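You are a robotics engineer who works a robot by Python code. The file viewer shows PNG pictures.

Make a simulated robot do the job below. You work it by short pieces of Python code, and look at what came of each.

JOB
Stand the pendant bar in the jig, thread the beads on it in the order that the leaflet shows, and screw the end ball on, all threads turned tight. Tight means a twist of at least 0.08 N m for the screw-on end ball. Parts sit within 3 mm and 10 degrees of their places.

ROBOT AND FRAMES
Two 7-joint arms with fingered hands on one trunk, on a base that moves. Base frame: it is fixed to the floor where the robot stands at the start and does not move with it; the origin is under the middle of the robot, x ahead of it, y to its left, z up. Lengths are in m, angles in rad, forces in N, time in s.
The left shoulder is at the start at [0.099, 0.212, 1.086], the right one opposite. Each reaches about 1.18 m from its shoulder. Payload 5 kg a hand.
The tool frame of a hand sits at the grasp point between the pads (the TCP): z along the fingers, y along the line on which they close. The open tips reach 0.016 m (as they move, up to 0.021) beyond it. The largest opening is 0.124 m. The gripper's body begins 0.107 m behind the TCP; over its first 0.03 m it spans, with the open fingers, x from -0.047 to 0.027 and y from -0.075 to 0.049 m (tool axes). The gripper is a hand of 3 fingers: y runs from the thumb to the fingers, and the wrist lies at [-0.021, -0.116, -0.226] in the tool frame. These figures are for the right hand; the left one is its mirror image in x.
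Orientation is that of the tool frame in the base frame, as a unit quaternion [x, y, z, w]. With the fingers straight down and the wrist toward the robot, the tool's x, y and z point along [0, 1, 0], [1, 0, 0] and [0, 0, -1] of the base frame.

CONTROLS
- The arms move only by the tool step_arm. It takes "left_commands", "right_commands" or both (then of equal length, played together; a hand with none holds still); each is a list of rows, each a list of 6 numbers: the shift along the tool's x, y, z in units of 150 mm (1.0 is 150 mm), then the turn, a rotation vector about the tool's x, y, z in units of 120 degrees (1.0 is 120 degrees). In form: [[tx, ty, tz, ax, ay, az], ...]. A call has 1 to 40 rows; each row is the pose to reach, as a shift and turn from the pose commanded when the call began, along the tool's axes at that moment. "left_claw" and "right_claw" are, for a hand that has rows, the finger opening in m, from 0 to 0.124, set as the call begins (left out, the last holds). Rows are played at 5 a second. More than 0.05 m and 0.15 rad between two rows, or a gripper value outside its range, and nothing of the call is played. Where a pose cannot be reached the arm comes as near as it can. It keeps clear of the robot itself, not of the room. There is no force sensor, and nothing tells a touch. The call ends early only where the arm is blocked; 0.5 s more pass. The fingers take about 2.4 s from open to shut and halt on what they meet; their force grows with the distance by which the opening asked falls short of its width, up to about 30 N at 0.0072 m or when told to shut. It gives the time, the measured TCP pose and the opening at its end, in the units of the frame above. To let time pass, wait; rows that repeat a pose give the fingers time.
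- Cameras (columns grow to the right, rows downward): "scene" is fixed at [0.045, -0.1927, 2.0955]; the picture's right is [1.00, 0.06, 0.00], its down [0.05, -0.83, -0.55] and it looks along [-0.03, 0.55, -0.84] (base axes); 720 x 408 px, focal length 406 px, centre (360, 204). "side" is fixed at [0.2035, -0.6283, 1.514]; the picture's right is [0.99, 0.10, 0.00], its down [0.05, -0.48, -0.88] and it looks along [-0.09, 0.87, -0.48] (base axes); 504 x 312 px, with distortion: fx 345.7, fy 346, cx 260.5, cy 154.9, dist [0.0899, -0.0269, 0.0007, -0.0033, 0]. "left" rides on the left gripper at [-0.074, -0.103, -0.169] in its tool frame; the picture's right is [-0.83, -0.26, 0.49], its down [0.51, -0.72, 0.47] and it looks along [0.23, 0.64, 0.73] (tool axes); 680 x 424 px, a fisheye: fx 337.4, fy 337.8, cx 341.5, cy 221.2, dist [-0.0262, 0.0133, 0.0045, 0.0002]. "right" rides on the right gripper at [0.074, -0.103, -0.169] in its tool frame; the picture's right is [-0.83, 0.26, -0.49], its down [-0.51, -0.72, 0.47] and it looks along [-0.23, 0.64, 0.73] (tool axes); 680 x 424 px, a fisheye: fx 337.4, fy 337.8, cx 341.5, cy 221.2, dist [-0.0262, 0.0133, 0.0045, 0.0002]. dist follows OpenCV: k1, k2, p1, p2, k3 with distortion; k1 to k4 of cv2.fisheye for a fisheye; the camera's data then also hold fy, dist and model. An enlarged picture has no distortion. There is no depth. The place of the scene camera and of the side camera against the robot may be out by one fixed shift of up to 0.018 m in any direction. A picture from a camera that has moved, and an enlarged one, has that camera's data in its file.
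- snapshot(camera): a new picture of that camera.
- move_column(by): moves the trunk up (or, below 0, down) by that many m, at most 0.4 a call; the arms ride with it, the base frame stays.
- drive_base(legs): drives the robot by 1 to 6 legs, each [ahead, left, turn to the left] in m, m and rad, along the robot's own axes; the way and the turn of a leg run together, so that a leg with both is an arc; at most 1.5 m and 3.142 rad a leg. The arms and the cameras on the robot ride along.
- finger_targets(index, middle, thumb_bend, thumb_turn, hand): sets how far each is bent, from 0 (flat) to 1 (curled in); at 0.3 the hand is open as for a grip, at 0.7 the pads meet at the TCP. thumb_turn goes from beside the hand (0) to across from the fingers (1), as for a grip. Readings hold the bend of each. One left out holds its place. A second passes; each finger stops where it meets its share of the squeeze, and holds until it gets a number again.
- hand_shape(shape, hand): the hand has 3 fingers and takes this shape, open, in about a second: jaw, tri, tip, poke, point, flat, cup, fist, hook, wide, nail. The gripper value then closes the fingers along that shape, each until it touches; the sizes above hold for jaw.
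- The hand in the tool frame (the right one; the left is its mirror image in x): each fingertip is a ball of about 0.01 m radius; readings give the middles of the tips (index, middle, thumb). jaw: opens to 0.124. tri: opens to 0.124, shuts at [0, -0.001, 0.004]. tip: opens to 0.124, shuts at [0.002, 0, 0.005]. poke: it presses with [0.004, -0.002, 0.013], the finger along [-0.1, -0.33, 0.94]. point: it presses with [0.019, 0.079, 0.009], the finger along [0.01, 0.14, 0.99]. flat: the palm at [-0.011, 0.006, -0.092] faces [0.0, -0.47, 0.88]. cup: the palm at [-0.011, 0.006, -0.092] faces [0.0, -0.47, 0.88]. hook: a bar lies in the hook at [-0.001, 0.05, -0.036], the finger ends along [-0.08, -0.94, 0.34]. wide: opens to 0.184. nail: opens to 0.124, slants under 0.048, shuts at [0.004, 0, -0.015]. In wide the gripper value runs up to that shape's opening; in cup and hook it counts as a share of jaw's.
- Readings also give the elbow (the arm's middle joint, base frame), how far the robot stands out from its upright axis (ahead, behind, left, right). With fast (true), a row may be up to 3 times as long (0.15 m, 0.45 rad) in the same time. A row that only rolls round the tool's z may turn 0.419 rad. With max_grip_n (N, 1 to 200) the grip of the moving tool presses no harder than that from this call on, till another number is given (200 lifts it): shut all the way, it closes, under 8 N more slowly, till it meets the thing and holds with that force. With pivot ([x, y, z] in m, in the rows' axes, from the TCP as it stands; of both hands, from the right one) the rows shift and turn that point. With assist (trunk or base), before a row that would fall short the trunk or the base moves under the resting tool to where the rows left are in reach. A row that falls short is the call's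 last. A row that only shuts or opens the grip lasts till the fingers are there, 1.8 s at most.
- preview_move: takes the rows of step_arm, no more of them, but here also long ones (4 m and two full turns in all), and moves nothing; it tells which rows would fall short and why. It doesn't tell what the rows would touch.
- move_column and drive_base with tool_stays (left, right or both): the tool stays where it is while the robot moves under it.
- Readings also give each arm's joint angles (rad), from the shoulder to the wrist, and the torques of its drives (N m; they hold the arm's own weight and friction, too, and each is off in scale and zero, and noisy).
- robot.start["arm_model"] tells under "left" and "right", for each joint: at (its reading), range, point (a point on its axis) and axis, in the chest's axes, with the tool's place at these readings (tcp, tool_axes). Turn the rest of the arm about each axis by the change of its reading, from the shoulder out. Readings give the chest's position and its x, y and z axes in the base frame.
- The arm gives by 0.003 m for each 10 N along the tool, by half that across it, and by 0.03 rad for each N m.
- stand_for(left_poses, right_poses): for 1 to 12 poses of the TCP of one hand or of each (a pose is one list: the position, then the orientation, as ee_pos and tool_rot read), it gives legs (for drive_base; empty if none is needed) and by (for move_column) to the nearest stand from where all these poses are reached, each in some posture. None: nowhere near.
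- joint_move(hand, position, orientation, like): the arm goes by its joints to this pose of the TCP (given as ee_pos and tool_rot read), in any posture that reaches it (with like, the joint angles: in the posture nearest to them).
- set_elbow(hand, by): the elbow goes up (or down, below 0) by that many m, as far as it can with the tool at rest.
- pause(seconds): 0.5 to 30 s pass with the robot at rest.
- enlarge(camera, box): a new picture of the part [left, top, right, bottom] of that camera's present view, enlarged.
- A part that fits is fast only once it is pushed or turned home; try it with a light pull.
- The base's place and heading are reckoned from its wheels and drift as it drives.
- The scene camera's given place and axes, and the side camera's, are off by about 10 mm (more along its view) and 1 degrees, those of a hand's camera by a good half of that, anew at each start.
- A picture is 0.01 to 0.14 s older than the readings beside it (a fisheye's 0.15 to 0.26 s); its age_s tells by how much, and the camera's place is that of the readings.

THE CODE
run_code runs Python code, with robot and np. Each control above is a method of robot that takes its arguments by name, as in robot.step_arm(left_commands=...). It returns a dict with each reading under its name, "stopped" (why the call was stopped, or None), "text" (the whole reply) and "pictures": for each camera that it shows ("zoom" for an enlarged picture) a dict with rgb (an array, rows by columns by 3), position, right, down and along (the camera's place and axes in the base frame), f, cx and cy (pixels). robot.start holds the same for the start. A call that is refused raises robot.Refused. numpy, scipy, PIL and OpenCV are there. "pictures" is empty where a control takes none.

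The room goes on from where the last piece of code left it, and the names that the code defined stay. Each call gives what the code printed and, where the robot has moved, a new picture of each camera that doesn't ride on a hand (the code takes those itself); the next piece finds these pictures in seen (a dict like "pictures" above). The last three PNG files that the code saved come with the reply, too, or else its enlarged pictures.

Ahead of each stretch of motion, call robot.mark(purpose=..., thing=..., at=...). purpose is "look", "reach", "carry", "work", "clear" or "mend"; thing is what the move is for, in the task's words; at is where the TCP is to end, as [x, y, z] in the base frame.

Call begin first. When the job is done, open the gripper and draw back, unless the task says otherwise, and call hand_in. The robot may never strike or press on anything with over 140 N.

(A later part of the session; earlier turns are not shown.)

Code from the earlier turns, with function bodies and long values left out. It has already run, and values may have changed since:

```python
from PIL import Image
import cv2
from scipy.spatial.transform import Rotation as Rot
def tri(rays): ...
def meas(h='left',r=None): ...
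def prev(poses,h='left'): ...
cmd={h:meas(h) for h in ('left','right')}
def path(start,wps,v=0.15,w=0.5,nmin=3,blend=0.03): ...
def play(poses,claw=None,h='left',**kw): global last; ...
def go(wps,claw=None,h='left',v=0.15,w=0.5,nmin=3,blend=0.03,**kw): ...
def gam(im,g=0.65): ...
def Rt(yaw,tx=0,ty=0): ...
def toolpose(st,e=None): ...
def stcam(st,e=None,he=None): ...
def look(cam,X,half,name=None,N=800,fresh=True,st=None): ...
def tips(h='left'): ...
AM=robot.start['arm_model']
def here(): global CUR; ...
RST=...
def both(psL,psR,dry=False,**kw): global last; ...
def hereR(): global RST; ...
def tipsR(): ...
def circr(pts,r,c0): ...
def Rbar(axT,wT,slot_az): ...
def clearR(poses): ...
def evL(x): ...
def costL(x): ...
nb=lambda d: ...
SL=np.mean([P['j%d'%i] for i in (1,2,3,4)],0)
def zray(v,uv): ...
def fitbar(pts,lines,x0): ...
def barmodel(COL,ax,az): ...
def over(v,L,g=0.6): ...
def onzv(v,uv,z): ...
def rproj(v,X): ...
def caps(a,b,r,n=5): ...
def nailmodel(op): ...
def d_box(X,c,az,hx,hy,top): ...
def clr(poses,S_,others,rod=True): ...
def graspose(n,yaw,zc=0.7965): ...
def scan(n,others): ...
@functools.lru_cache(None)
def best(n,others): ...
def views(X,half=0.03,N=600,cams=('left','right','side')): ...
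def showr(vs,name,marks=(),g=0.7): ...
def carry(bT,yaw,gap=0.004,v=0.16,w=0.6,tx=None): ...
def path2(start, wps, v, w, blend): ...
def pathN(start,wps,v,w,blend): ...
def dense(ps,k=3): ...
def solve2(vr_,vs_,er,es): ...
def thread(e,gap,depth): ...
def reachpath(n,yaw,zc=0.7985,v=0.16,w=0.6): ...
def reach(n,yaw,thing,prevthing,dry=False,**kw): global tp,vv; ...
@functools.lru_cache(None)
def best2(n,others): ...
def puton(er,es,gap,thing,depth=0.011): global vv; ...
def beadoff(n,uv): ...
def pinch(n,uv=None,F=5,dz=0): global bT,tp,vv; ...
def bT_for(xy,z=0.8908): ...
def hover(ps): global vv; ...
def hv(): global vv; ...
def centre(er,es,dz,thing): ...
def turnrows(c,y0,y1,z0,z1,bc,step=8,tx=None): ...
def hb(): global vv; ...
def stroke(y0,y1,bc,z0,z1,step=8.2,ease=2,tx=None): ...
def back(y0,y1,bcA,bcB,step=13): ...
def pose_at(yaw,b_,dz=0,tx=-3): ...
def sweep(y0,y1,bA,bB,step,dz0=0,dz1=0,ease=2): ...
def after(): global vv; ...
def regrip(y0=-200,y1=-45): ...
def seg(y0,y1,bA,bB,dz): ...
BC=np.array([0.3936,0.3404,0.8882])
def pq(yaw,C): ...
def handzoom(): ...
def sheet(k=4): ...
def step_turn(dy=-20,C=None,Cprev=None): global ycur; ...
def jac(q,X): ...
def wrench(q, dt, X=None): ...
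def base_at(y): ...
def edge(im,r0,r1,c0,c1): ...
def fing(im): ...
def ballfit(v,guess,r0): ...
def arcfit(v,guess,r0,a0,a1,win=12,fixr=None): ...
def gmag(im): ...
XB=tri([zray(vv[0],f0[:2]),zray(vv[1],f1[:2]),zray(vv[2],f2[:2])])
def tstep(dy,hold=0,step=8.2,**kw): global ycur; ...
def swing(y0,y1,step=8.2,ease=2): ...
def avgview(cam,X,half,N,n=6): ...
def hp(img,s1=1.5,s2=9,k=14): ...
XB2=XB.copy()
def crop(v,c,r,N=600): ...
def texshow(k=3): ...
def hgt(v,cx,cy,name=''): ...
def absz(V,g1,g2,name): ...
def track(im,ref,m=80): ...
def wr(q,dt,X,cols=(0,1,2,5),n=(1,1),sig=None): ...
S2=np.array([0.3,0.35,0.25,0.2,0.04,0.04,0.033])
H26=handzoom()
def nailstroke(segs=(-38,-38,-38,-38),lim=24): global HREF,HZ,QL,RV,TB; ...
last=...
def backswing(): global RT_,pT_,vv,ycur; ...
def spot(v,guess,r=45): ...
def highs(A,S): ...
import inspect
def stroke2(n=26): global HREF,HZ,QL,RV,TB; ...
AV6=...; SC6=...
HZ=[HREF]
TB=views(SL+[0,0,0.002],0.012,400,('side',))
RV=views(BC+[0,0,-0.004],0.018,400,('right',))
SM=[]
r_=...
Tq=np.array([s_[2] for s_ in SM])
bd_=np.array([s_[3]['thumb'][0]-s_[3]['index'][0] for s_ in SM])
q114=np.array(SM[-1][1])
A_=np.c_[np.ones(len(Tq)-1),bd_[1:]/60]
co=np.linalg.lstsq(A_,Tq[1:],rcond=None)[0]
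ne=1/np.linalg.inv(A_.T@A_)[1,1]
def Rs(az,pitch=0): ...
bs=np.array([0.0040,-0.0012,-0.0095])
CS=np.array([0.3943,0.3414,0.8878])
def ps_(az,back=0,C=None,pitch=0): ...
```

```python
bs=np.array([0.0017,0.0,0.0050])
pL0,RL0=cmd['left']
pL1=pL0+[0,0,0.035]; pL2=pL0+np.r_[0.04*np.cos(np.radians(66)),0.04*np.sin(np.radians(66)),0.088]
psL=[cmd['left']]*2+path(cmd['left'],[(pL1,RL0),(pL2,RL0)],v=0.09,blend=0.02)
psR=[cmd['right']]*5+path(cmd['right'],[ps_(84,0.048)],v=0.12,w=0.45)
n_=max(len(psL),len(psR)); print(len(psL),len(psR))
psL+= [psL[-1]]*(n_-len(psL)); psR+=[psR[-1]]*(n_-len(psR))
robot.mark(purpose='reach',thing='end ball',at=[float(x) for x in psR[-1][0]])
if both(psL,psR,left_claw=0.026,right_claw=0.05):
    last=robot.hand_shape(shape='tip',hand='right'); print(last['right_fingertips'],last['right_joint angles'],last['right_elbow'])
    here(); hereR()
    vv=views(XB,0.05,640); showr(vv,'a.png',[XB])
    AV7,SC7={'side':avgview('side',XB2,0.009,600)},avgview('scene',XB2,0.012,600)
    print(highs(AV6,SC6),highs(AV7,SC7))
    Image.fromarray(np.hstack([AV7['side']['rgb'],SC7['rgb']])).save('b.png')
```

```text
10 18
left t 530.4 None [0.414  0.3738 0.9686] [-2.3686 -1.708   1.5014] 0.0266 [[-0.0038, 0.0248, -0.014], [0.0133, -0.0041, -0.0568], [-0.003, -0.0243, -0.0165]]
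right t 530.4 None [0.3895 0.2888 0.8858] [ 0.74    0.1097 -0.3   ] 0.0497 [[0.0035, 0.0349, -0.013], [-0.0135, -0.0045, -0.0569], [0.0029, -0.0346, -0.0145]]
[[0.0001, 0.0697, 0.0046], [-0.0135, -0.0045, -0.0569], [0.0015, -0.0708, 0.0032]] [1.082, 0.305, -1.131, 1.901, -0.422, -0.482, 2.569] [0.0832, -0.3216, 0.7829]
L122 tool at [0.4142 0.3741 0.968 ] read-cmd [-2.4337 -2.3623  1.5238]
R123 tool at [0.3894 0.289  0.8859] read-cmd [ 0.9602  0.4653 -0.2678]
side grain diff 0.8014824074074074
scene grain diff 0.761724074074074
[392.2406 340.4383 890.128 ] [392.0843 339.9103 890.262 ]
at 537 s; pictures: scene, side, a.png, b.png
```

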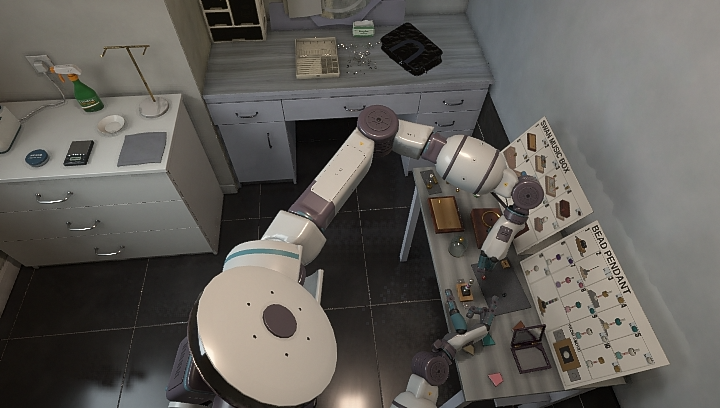

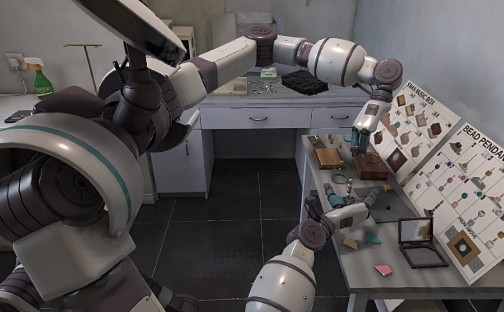

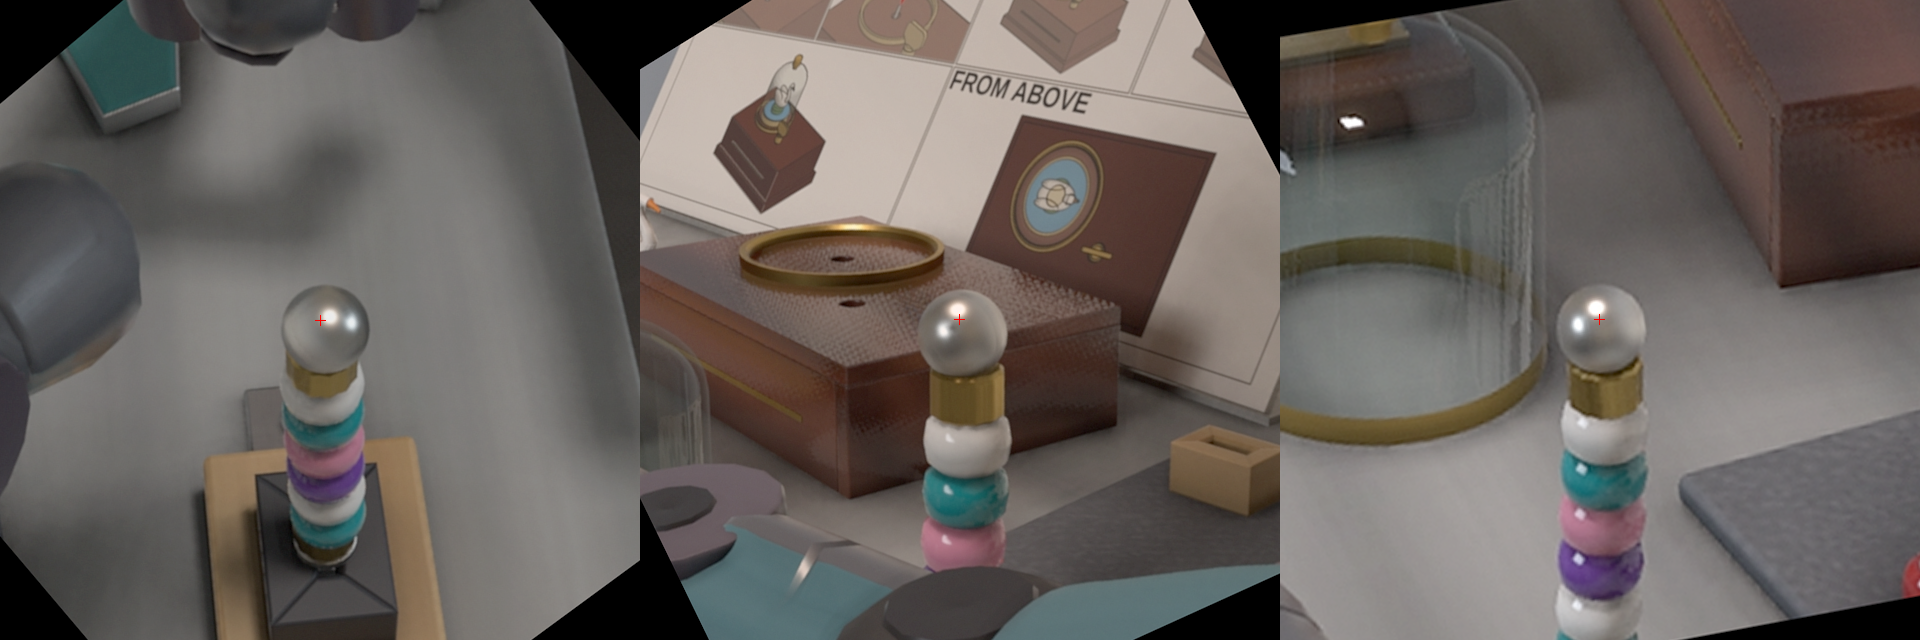

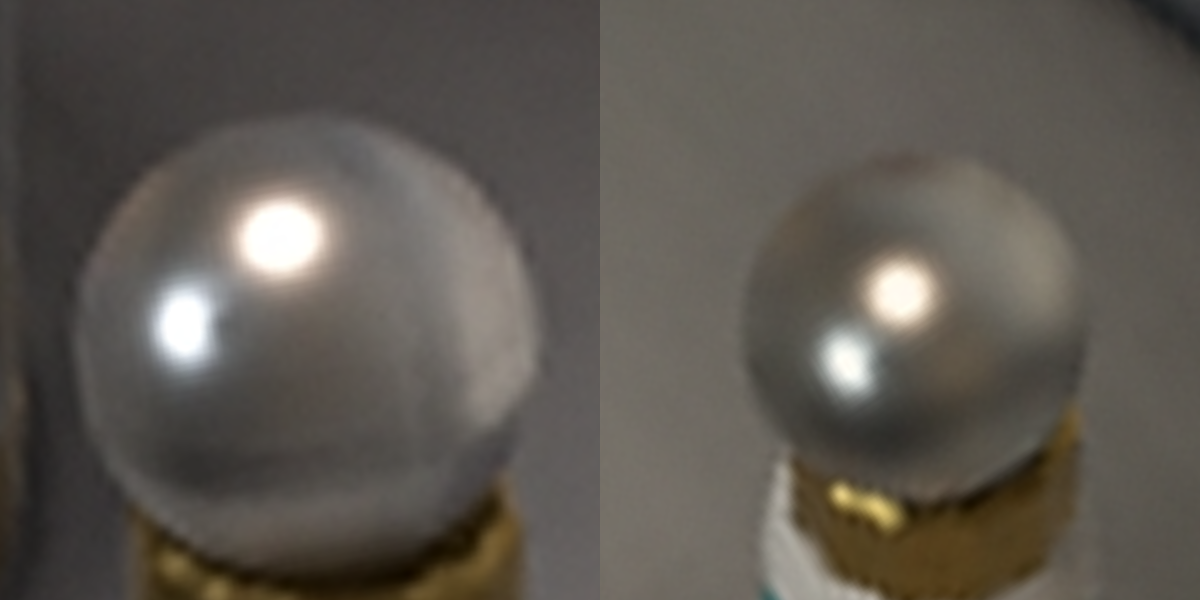

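```python
vv=views(XB+[0,0,-0.0012],0.02,600); s_=1/vv[0]['mmpx']
fs=[arcfit(v,g,6.92*s_,-200,20,win=0.8*s_,fixr=6.92*s_) for v,g in zip(vv,((312,308),(308,308),(304,304)))]
print([f.round(1) for f in fs])
Xn=tri([zray(v,f[:2]) for v,f in zip(vv,fs)]); print(Xn*1000,[ (rproj(v,Xn)-f[:2]).round(1) for v,f in zip(vv,fs)])
ims=[]
for v,f in zip(vv,fs):
    im=np.ascontiguousarray(gam(v['rgb'],0.7)); cv2.circle(im,(int(f[0]),int(f[1])),int(6.92*s_),(255,0,0),1); ims.append(im)
Image.fromarray(np.hstack(ims)).save('a.png')
```

```text
[array([311.8, 311.3, 103.8]), array([304.8, 314.6, 103.8]), array([301.6, 303.9, 103.8])]
[394.1735 341.341  886.413 ] [array([-10. ,  -3.2]), array([-7.3, -3.2]), array([-3.8,  5.7])]
at 540 s; pictures: a.png
```

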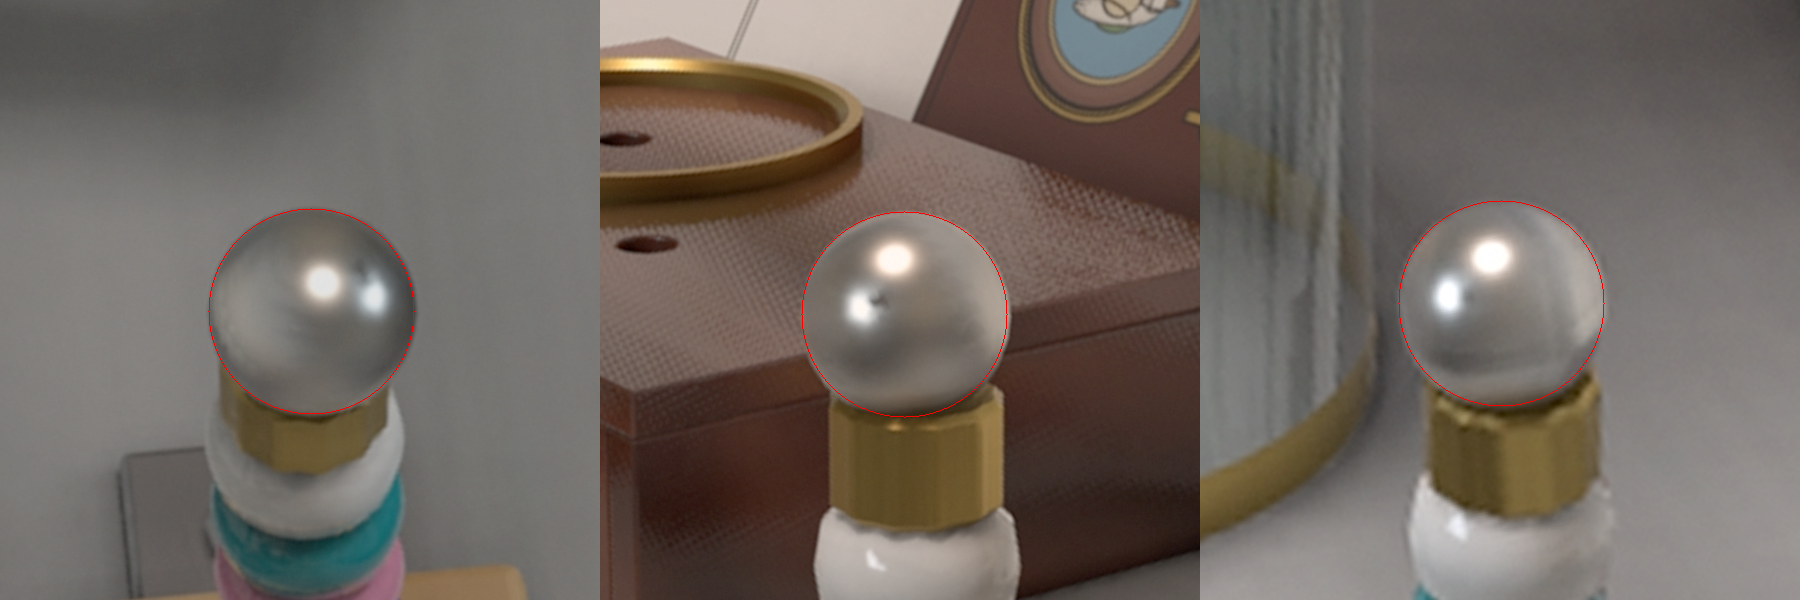

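```python
XB=Xn.copy(); CS=np.array([0.3938,0.3411,0.8865]); az=84
tg=ps_(az)
robot.mark(purpose='reach',thing='end ball',at=[float(x) for x in tg[0]])
pth=path(cmd['right'],[tg],v=0.03)
print(len(pth))
play(pth,claw=0.023,h='right')
here(); hereR(); tp=tipsR()
vv=views(XB,0.035,640); showr(vv,'a.png',[tp[0],tp[2],XB])
p_,R_=toolpose(RST); print('ball in tool',(R_.T@(XB-p_)*1000).round(1))
sv=look('scene',XB,0.05,N=640); Image.fromarray(gam(sv['rgb'],0.7)).save('b.png')
```

```text
11
t 542.6 stopped None pos [0.3925 0.3363 0.8845] err mm [-0.7774  0.1726 -0.3   ] rot err mrad [-0.9463  1.051  -4.3358] gap 0.0253 tips [[0.0033, 0.0163, 0.0032], [-0.0137, -0.0051, -0.0593], [0.0008, -0.0187, 0.0021]]
L124 tool at [0.4141 0.3741 0.968 ] read-cmd [-2.4416 -2.3044  1.5167]
R125 tool at [0.3923 0.3363 0.8846] read-cmd [-1.4311  0.2092 -0.3656]
ball in tool [1.9 1.3 5.2]
at 543 s; pictures: scene, side, a.png, b.png
```

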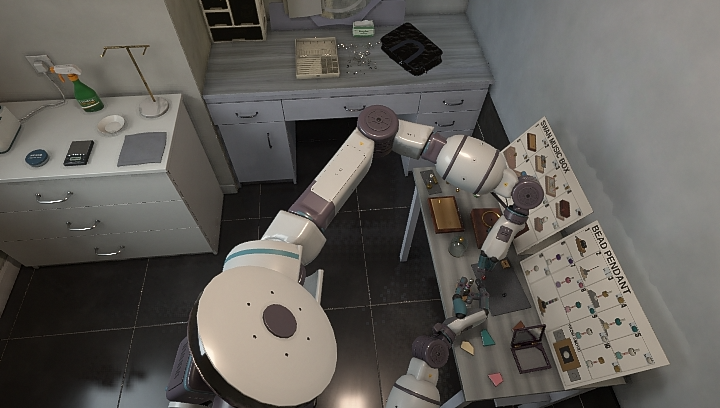

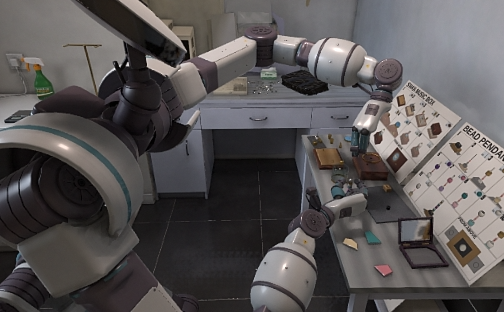

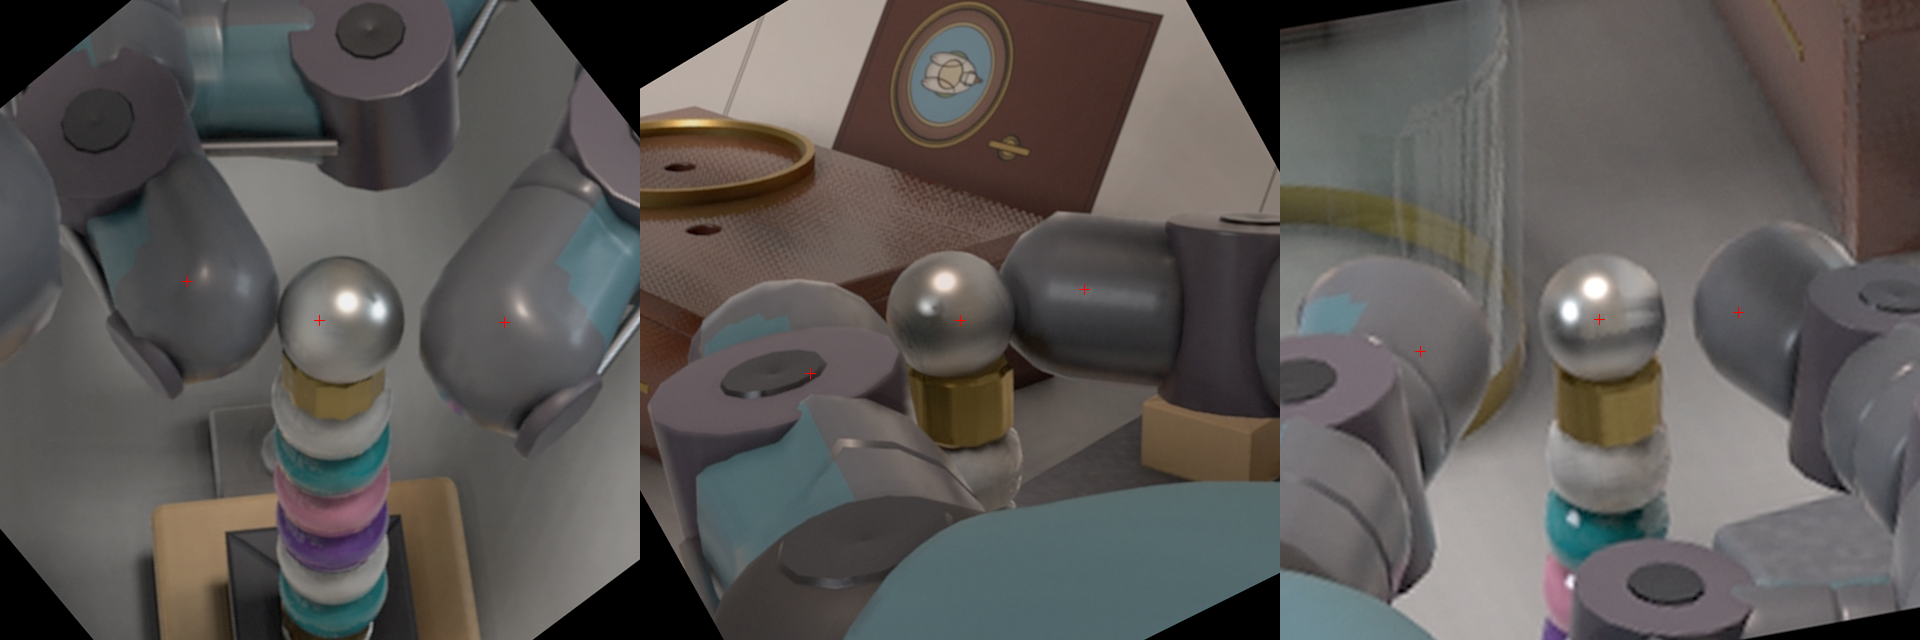

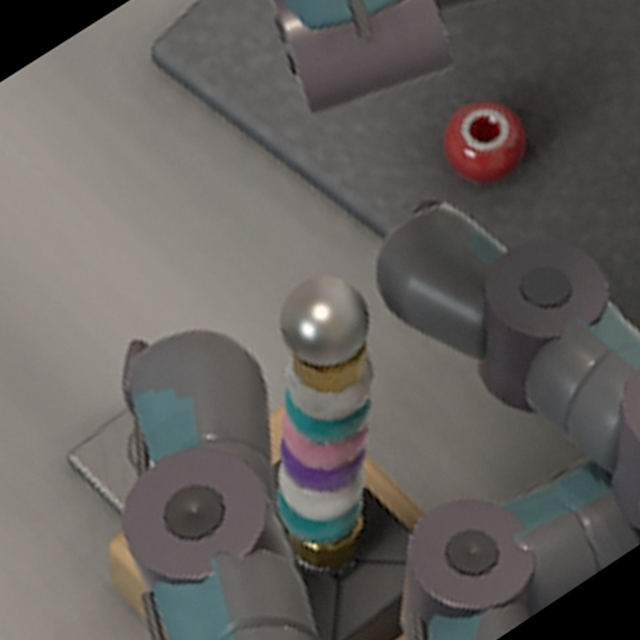

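```python
here(); hereR()
vv=views(XB,0.032,640)+[look('scene',XB,0.032,N=640)]; s_=1/vv[0]['mmpx']
ims=[np.ascontiguousarray(gam(v['rgb'],0.7)) for v in vv]
for im in ims:
    for k in range(0,640,80): cv2.line(im,(k,0),(k,8),(255,255,0),1); cv2.line(im,(0,k),(8,k),(255,255,0),1)
Image.fromarray(np.vstack([np.hstack(ims[:2]),np.hstack(ims[2:])])).save('a.png'); print(s_, last['right_fingertips'])
```

```text
L126 tool at [0.4142 0.3741 0.968 ] read-cmd [-2.4353 -2.3053  1.5683]
R127 tool at [0.3923 0.3363 0.8846] read-cmd [-1.4311  0.2092 -0.3656]
10.0 [[0.0033, 0.0163, 0.0032], [-0.0137, -0.0051, -0.0593], [0.0008, -0.0187, 0.0021]]
at 543 s; pictures: a.png
```

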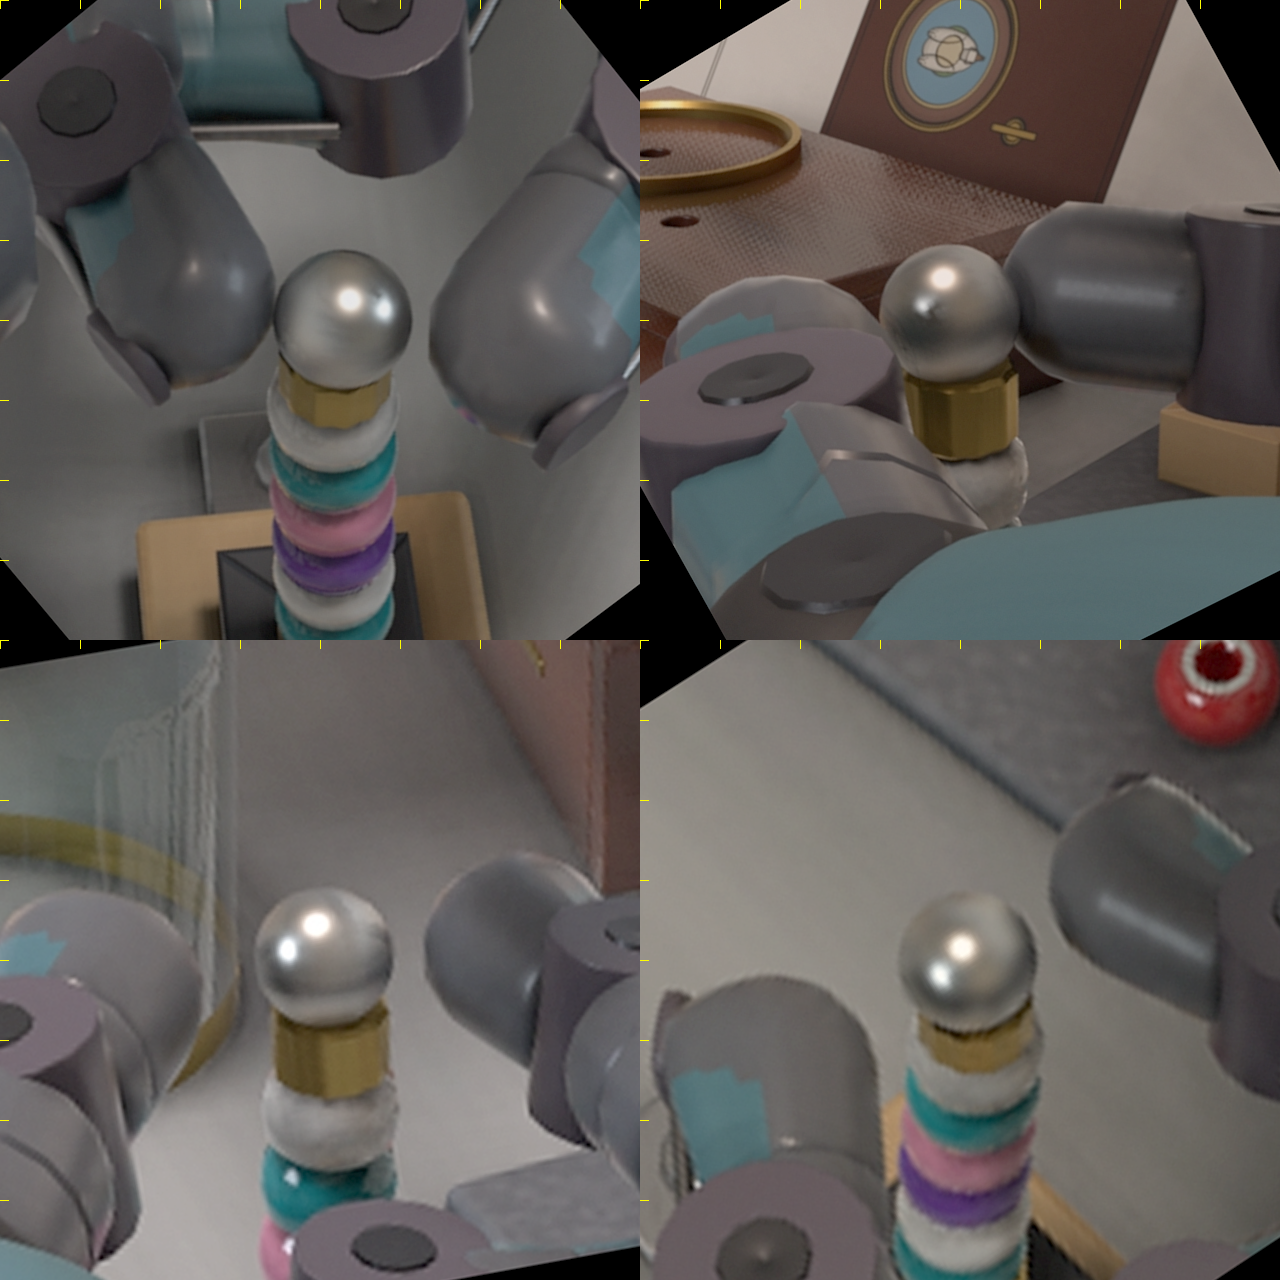

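```python
last=robot.pause(seconds=0.7); print(last['right_fingertips'],last['right_finger_gap'],last['right_joint torques'],last['right_joint angles'],last['right_elbow'])
here(); hereR()
vv=views(XB,0.032,640)+[look('scene',XB,0.032,N=640)]; s_=1/vv[0]['mmpx']
ims=[np.ascontiguousarray(gam(v['rgb'],0.7)) for v in vv]
for im in ims:
    for k in range(0,640,80): cv2.line(im,(k,0),(k,8),(255,255,0),1); cv2.line(im,(0,k),(8,k),(255,255,0),1)
Image.fromarray(np.vstack([np.hstack(ims[:2]),np.hstack(ims[2:])])).save('a.png')
```

```text
[[0.0024, 0.0209, 0.0063], [-0.0133, -0.0043, -0.0565], [-0.0001, -0.0234, 0.004]] 0.0204 [22.34, -9.07, 7.39, 9.06, -0.61, 1.09, -0.27] [1.091, 0.209, -1.143, 1.822, -0.447, -0.492, 2.56] [0.0925, -0.2771, 0.7772]
L128 tool at [0.4142 0.3741 0.968 ] read-cmd [-2.4337 -2.3123  1.5238]
R129 tool at [0.3924 0.3362 0.8847] read-cmd [-1.33    0.1048 -0.2231]
at 543 s; pictures: scene, side, a.png
```

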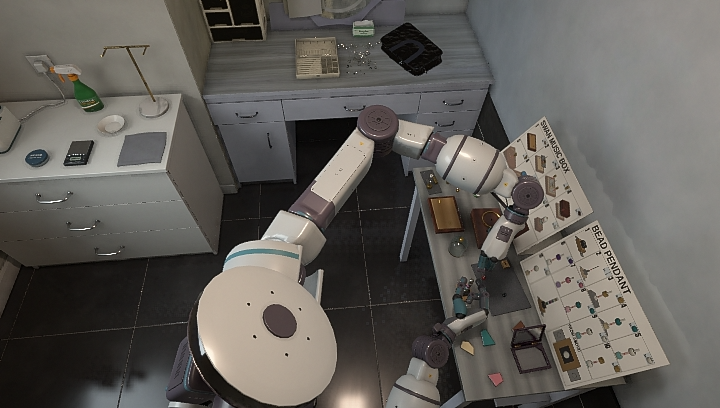

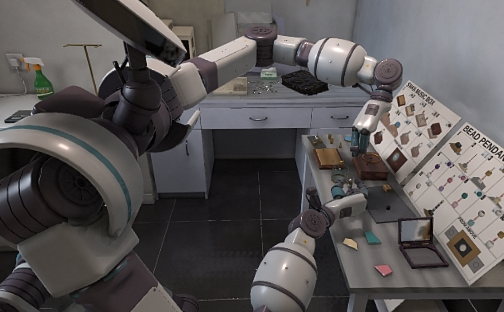

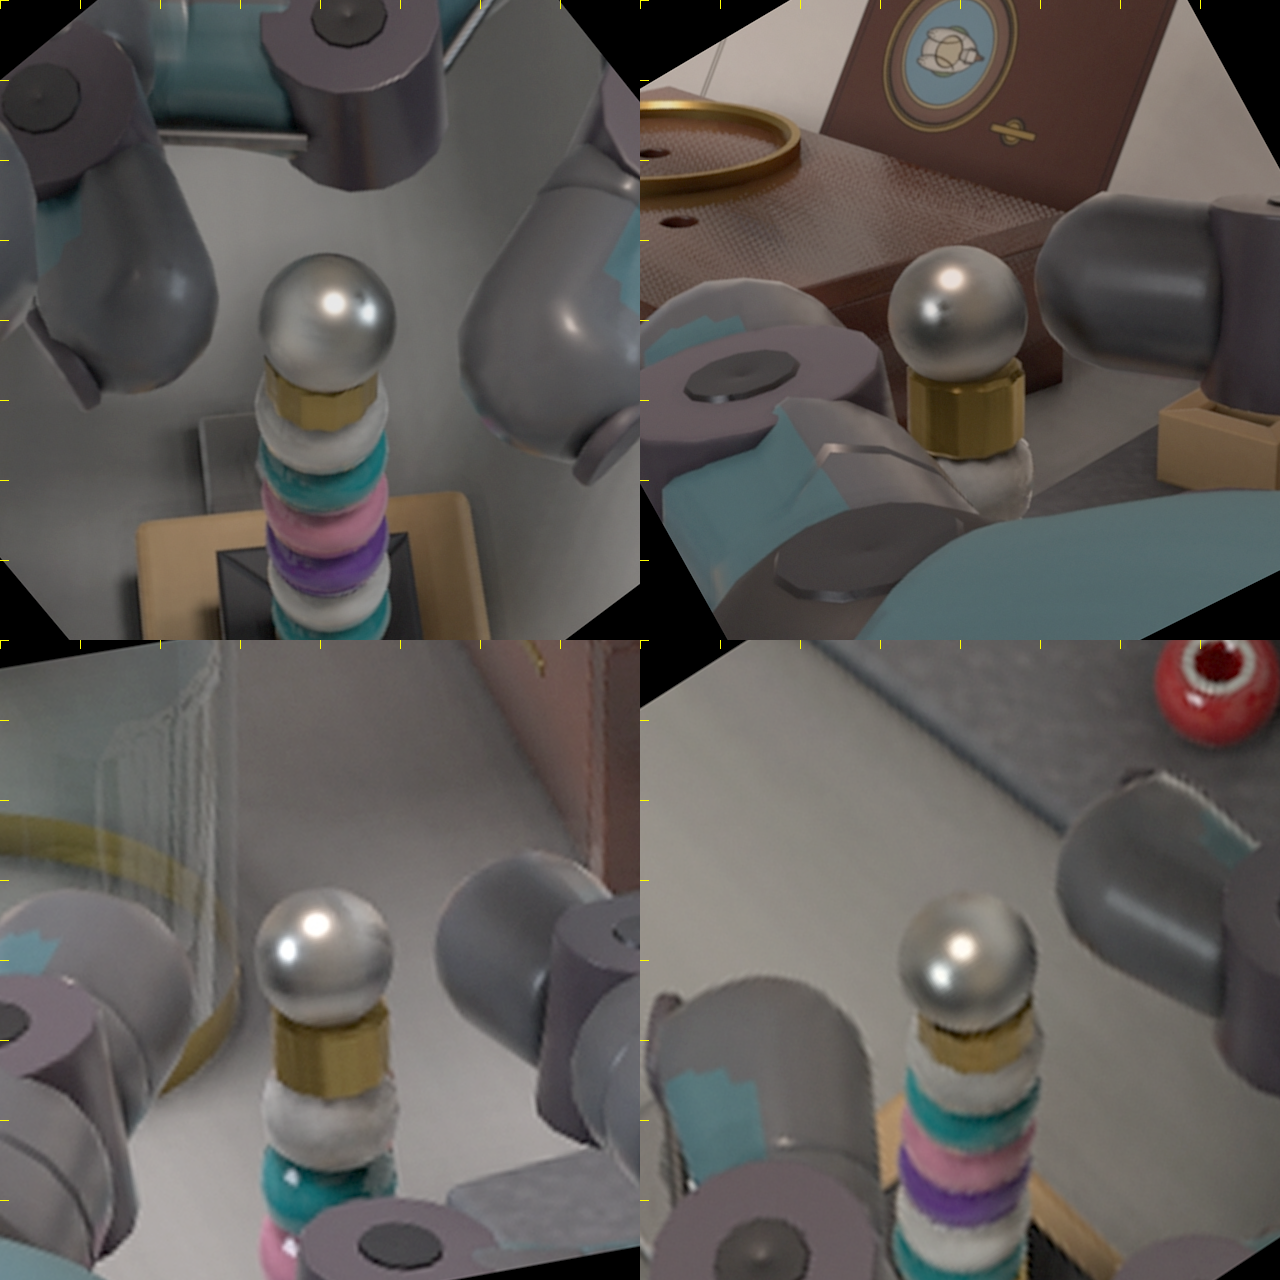

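```python
p_,R_=cmd['right']; pn_=p_+R_@np.array([0.0012,0.0010,0.0012])
bs=np.array([0.0007,0.0003,0.0040]); CS=pn_+R_@bs; print(CS)
robot.mark(purpose='reach',thing='end ball',at=[float(x) for x in pn_])
play([ps_(az)]*2,h='right')
play([ps_(az)]*3,claw=0.0,h='right',max_grip_n=6)
print(last['right_joint torques'],last['right_bend'])
def quad(name='a.png',half=0.032,N=480):
    hereR()
    V=views(XB,half,N)+[look('scene',XB,half,N=N)]
    return V
here(); Q0=quad(N=640)
Image.fromarray(np.vstack([np.hstack([gam(v['rgb'],0.7) for v in Q0[:2]]),np.hstack([gam(v['rgb'],0.7) for v in Q0[2:]])])).save('a.png')
```

```text
[0.3951 0.3412 0.8867]
t 544.0 stopped None pos [0.3936 0.3377 0.8861] err mm [-0.7973  0.4837  0.1   ] rot err mrad [-0.9463  1.051  -4.3358] gap 0.0204 tips [[0.0024, 0.0209, 0.0063], [-0.0133, -0.0043, -0.0565], [-0.0001, -0.0234, 0.004]]
t 545.9 stopped None pos [0.3955 0.3372 0.8875] err mm [ 1.1027 -0.0163  1.5   ] rot err mrad [-0.9463  1.051  -4.3358] gap 0.0014 tips [[0.0034, 0.006, 0.0039], [-0.0132, -0.0047, -0.0694], [0.0003, -0.008, 0.0031]]
[22.29, -9.31, 7.1, 9.79, -0.66, 1.24, -0.24] [0.71, 0.99, 0.71, 1.0]
L130 tool at [0.4141 0.374  0.9681] read-cmd [-2.4808 -2.4495  1.6148]
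R131 tool at [0.395  0.3365 0.8863] read-cmd [ 0.9841 -1.0121  0.3861]
at 547 s; pictures: scene, side, a.png
```

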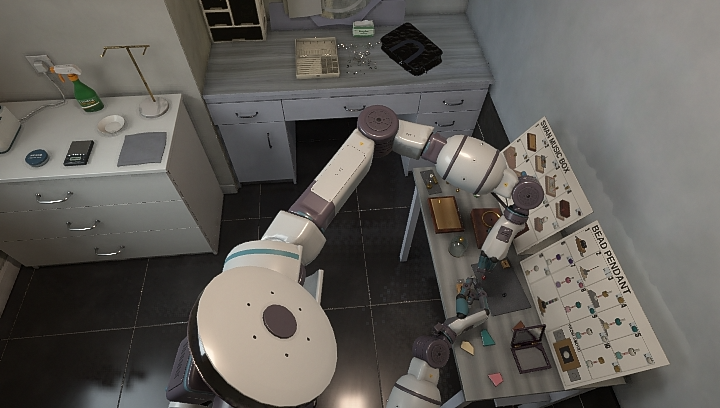

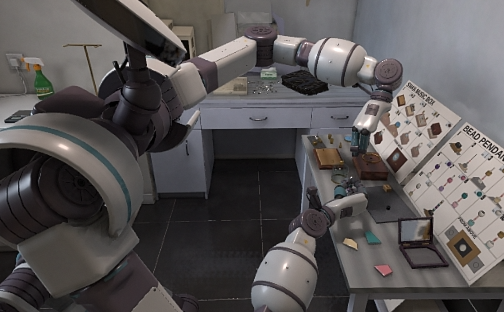

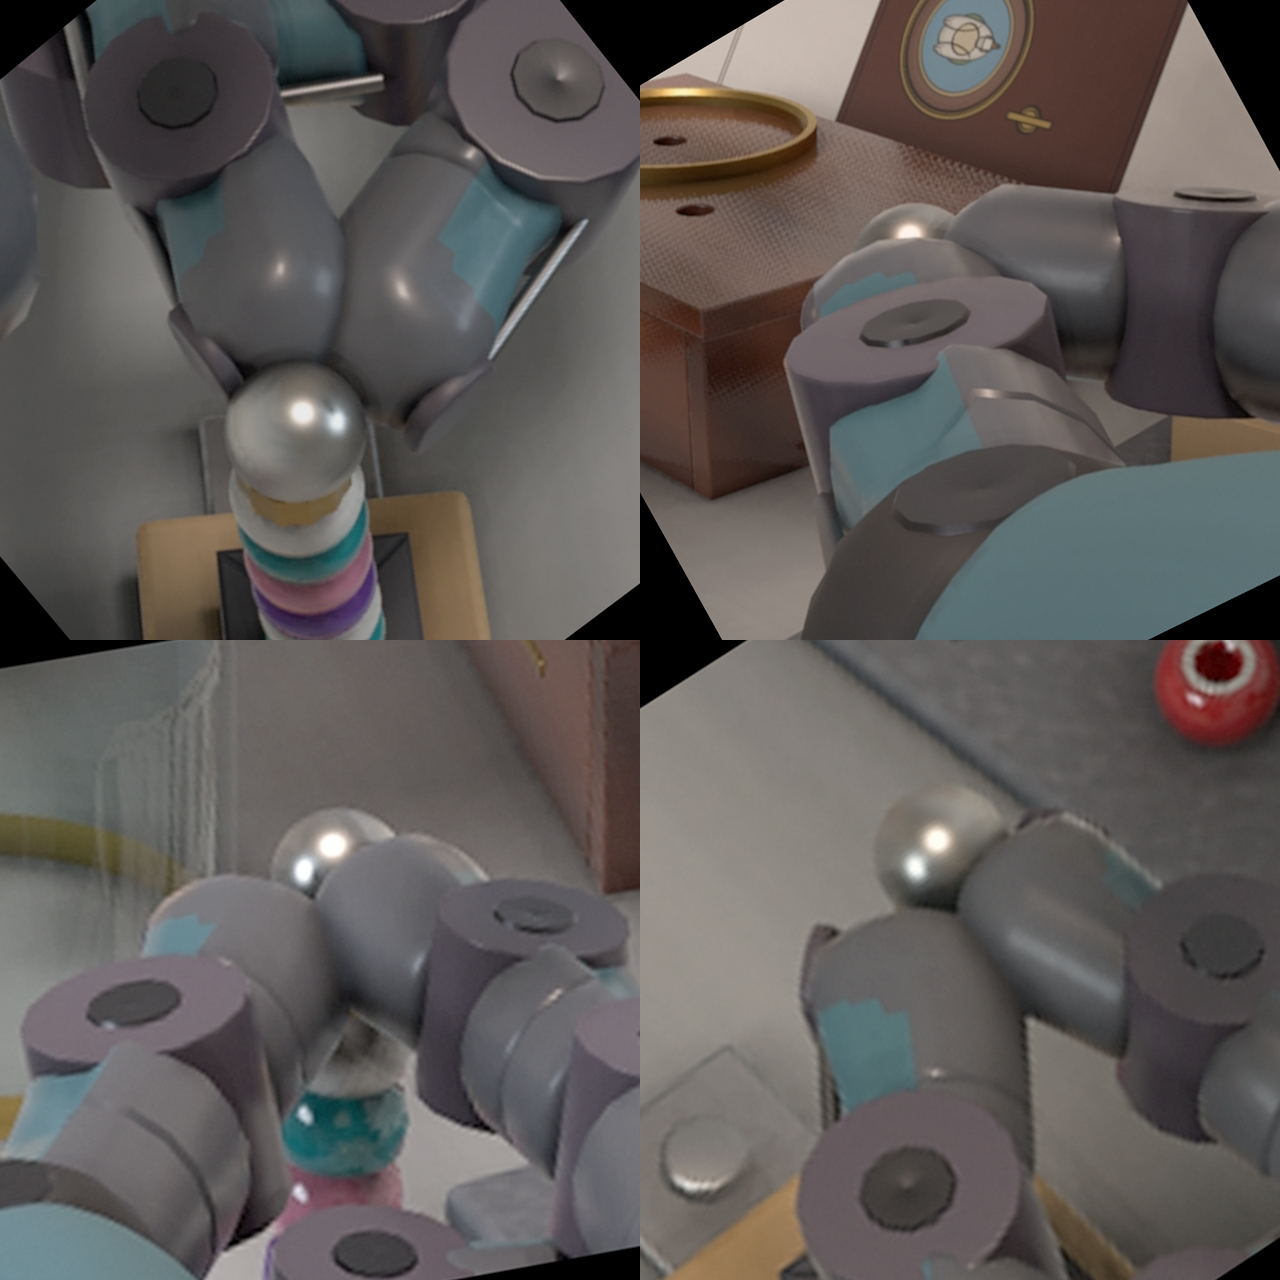

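```python
robot.mark(purpose='mend',thing='end ball',at=[float(x) for x in cmd['right'][0]])
play([ps_(az)]*2,claw=0.030,h='right')
here(); Q0=quad(N=480)
w=views(SL+[0,0,0.036],0.05,960,('left',))
Image.fromarray(np.hstack([np.vstack([np.hstack([gam(v['rgb'],0.7) for v in Q0[:2]]),np.hstack([gam(v['rgb'],0.7) for v in Q0[2:]])]),gam(w[0]['rgb'],0.6)])).save('a.png')
```

```text
t 548.5 stopped None pos [0.3949 0.3366 0.8862] err mm [ 0.5027 -0.6163  0.2   ] rot err mrad [-0.9463  1.051  -4.3358] gap 0.0312 tips [[0.0009, 0.0248, 0.0049], [-0.0115, -0.0047, -0.0569], [0.0003, -0.026, 0.0037]]
L132 tool at [0.4142 0.3741 0.968 ] read-cmd [-2.4337 -2.2623  1.5238]
R133 tool at [0.3947 0.3368 0.8859] read-cmd [ 0.5276 -0.644  -0.1179]
at 549 s; pictures: scene, side, a.png
```

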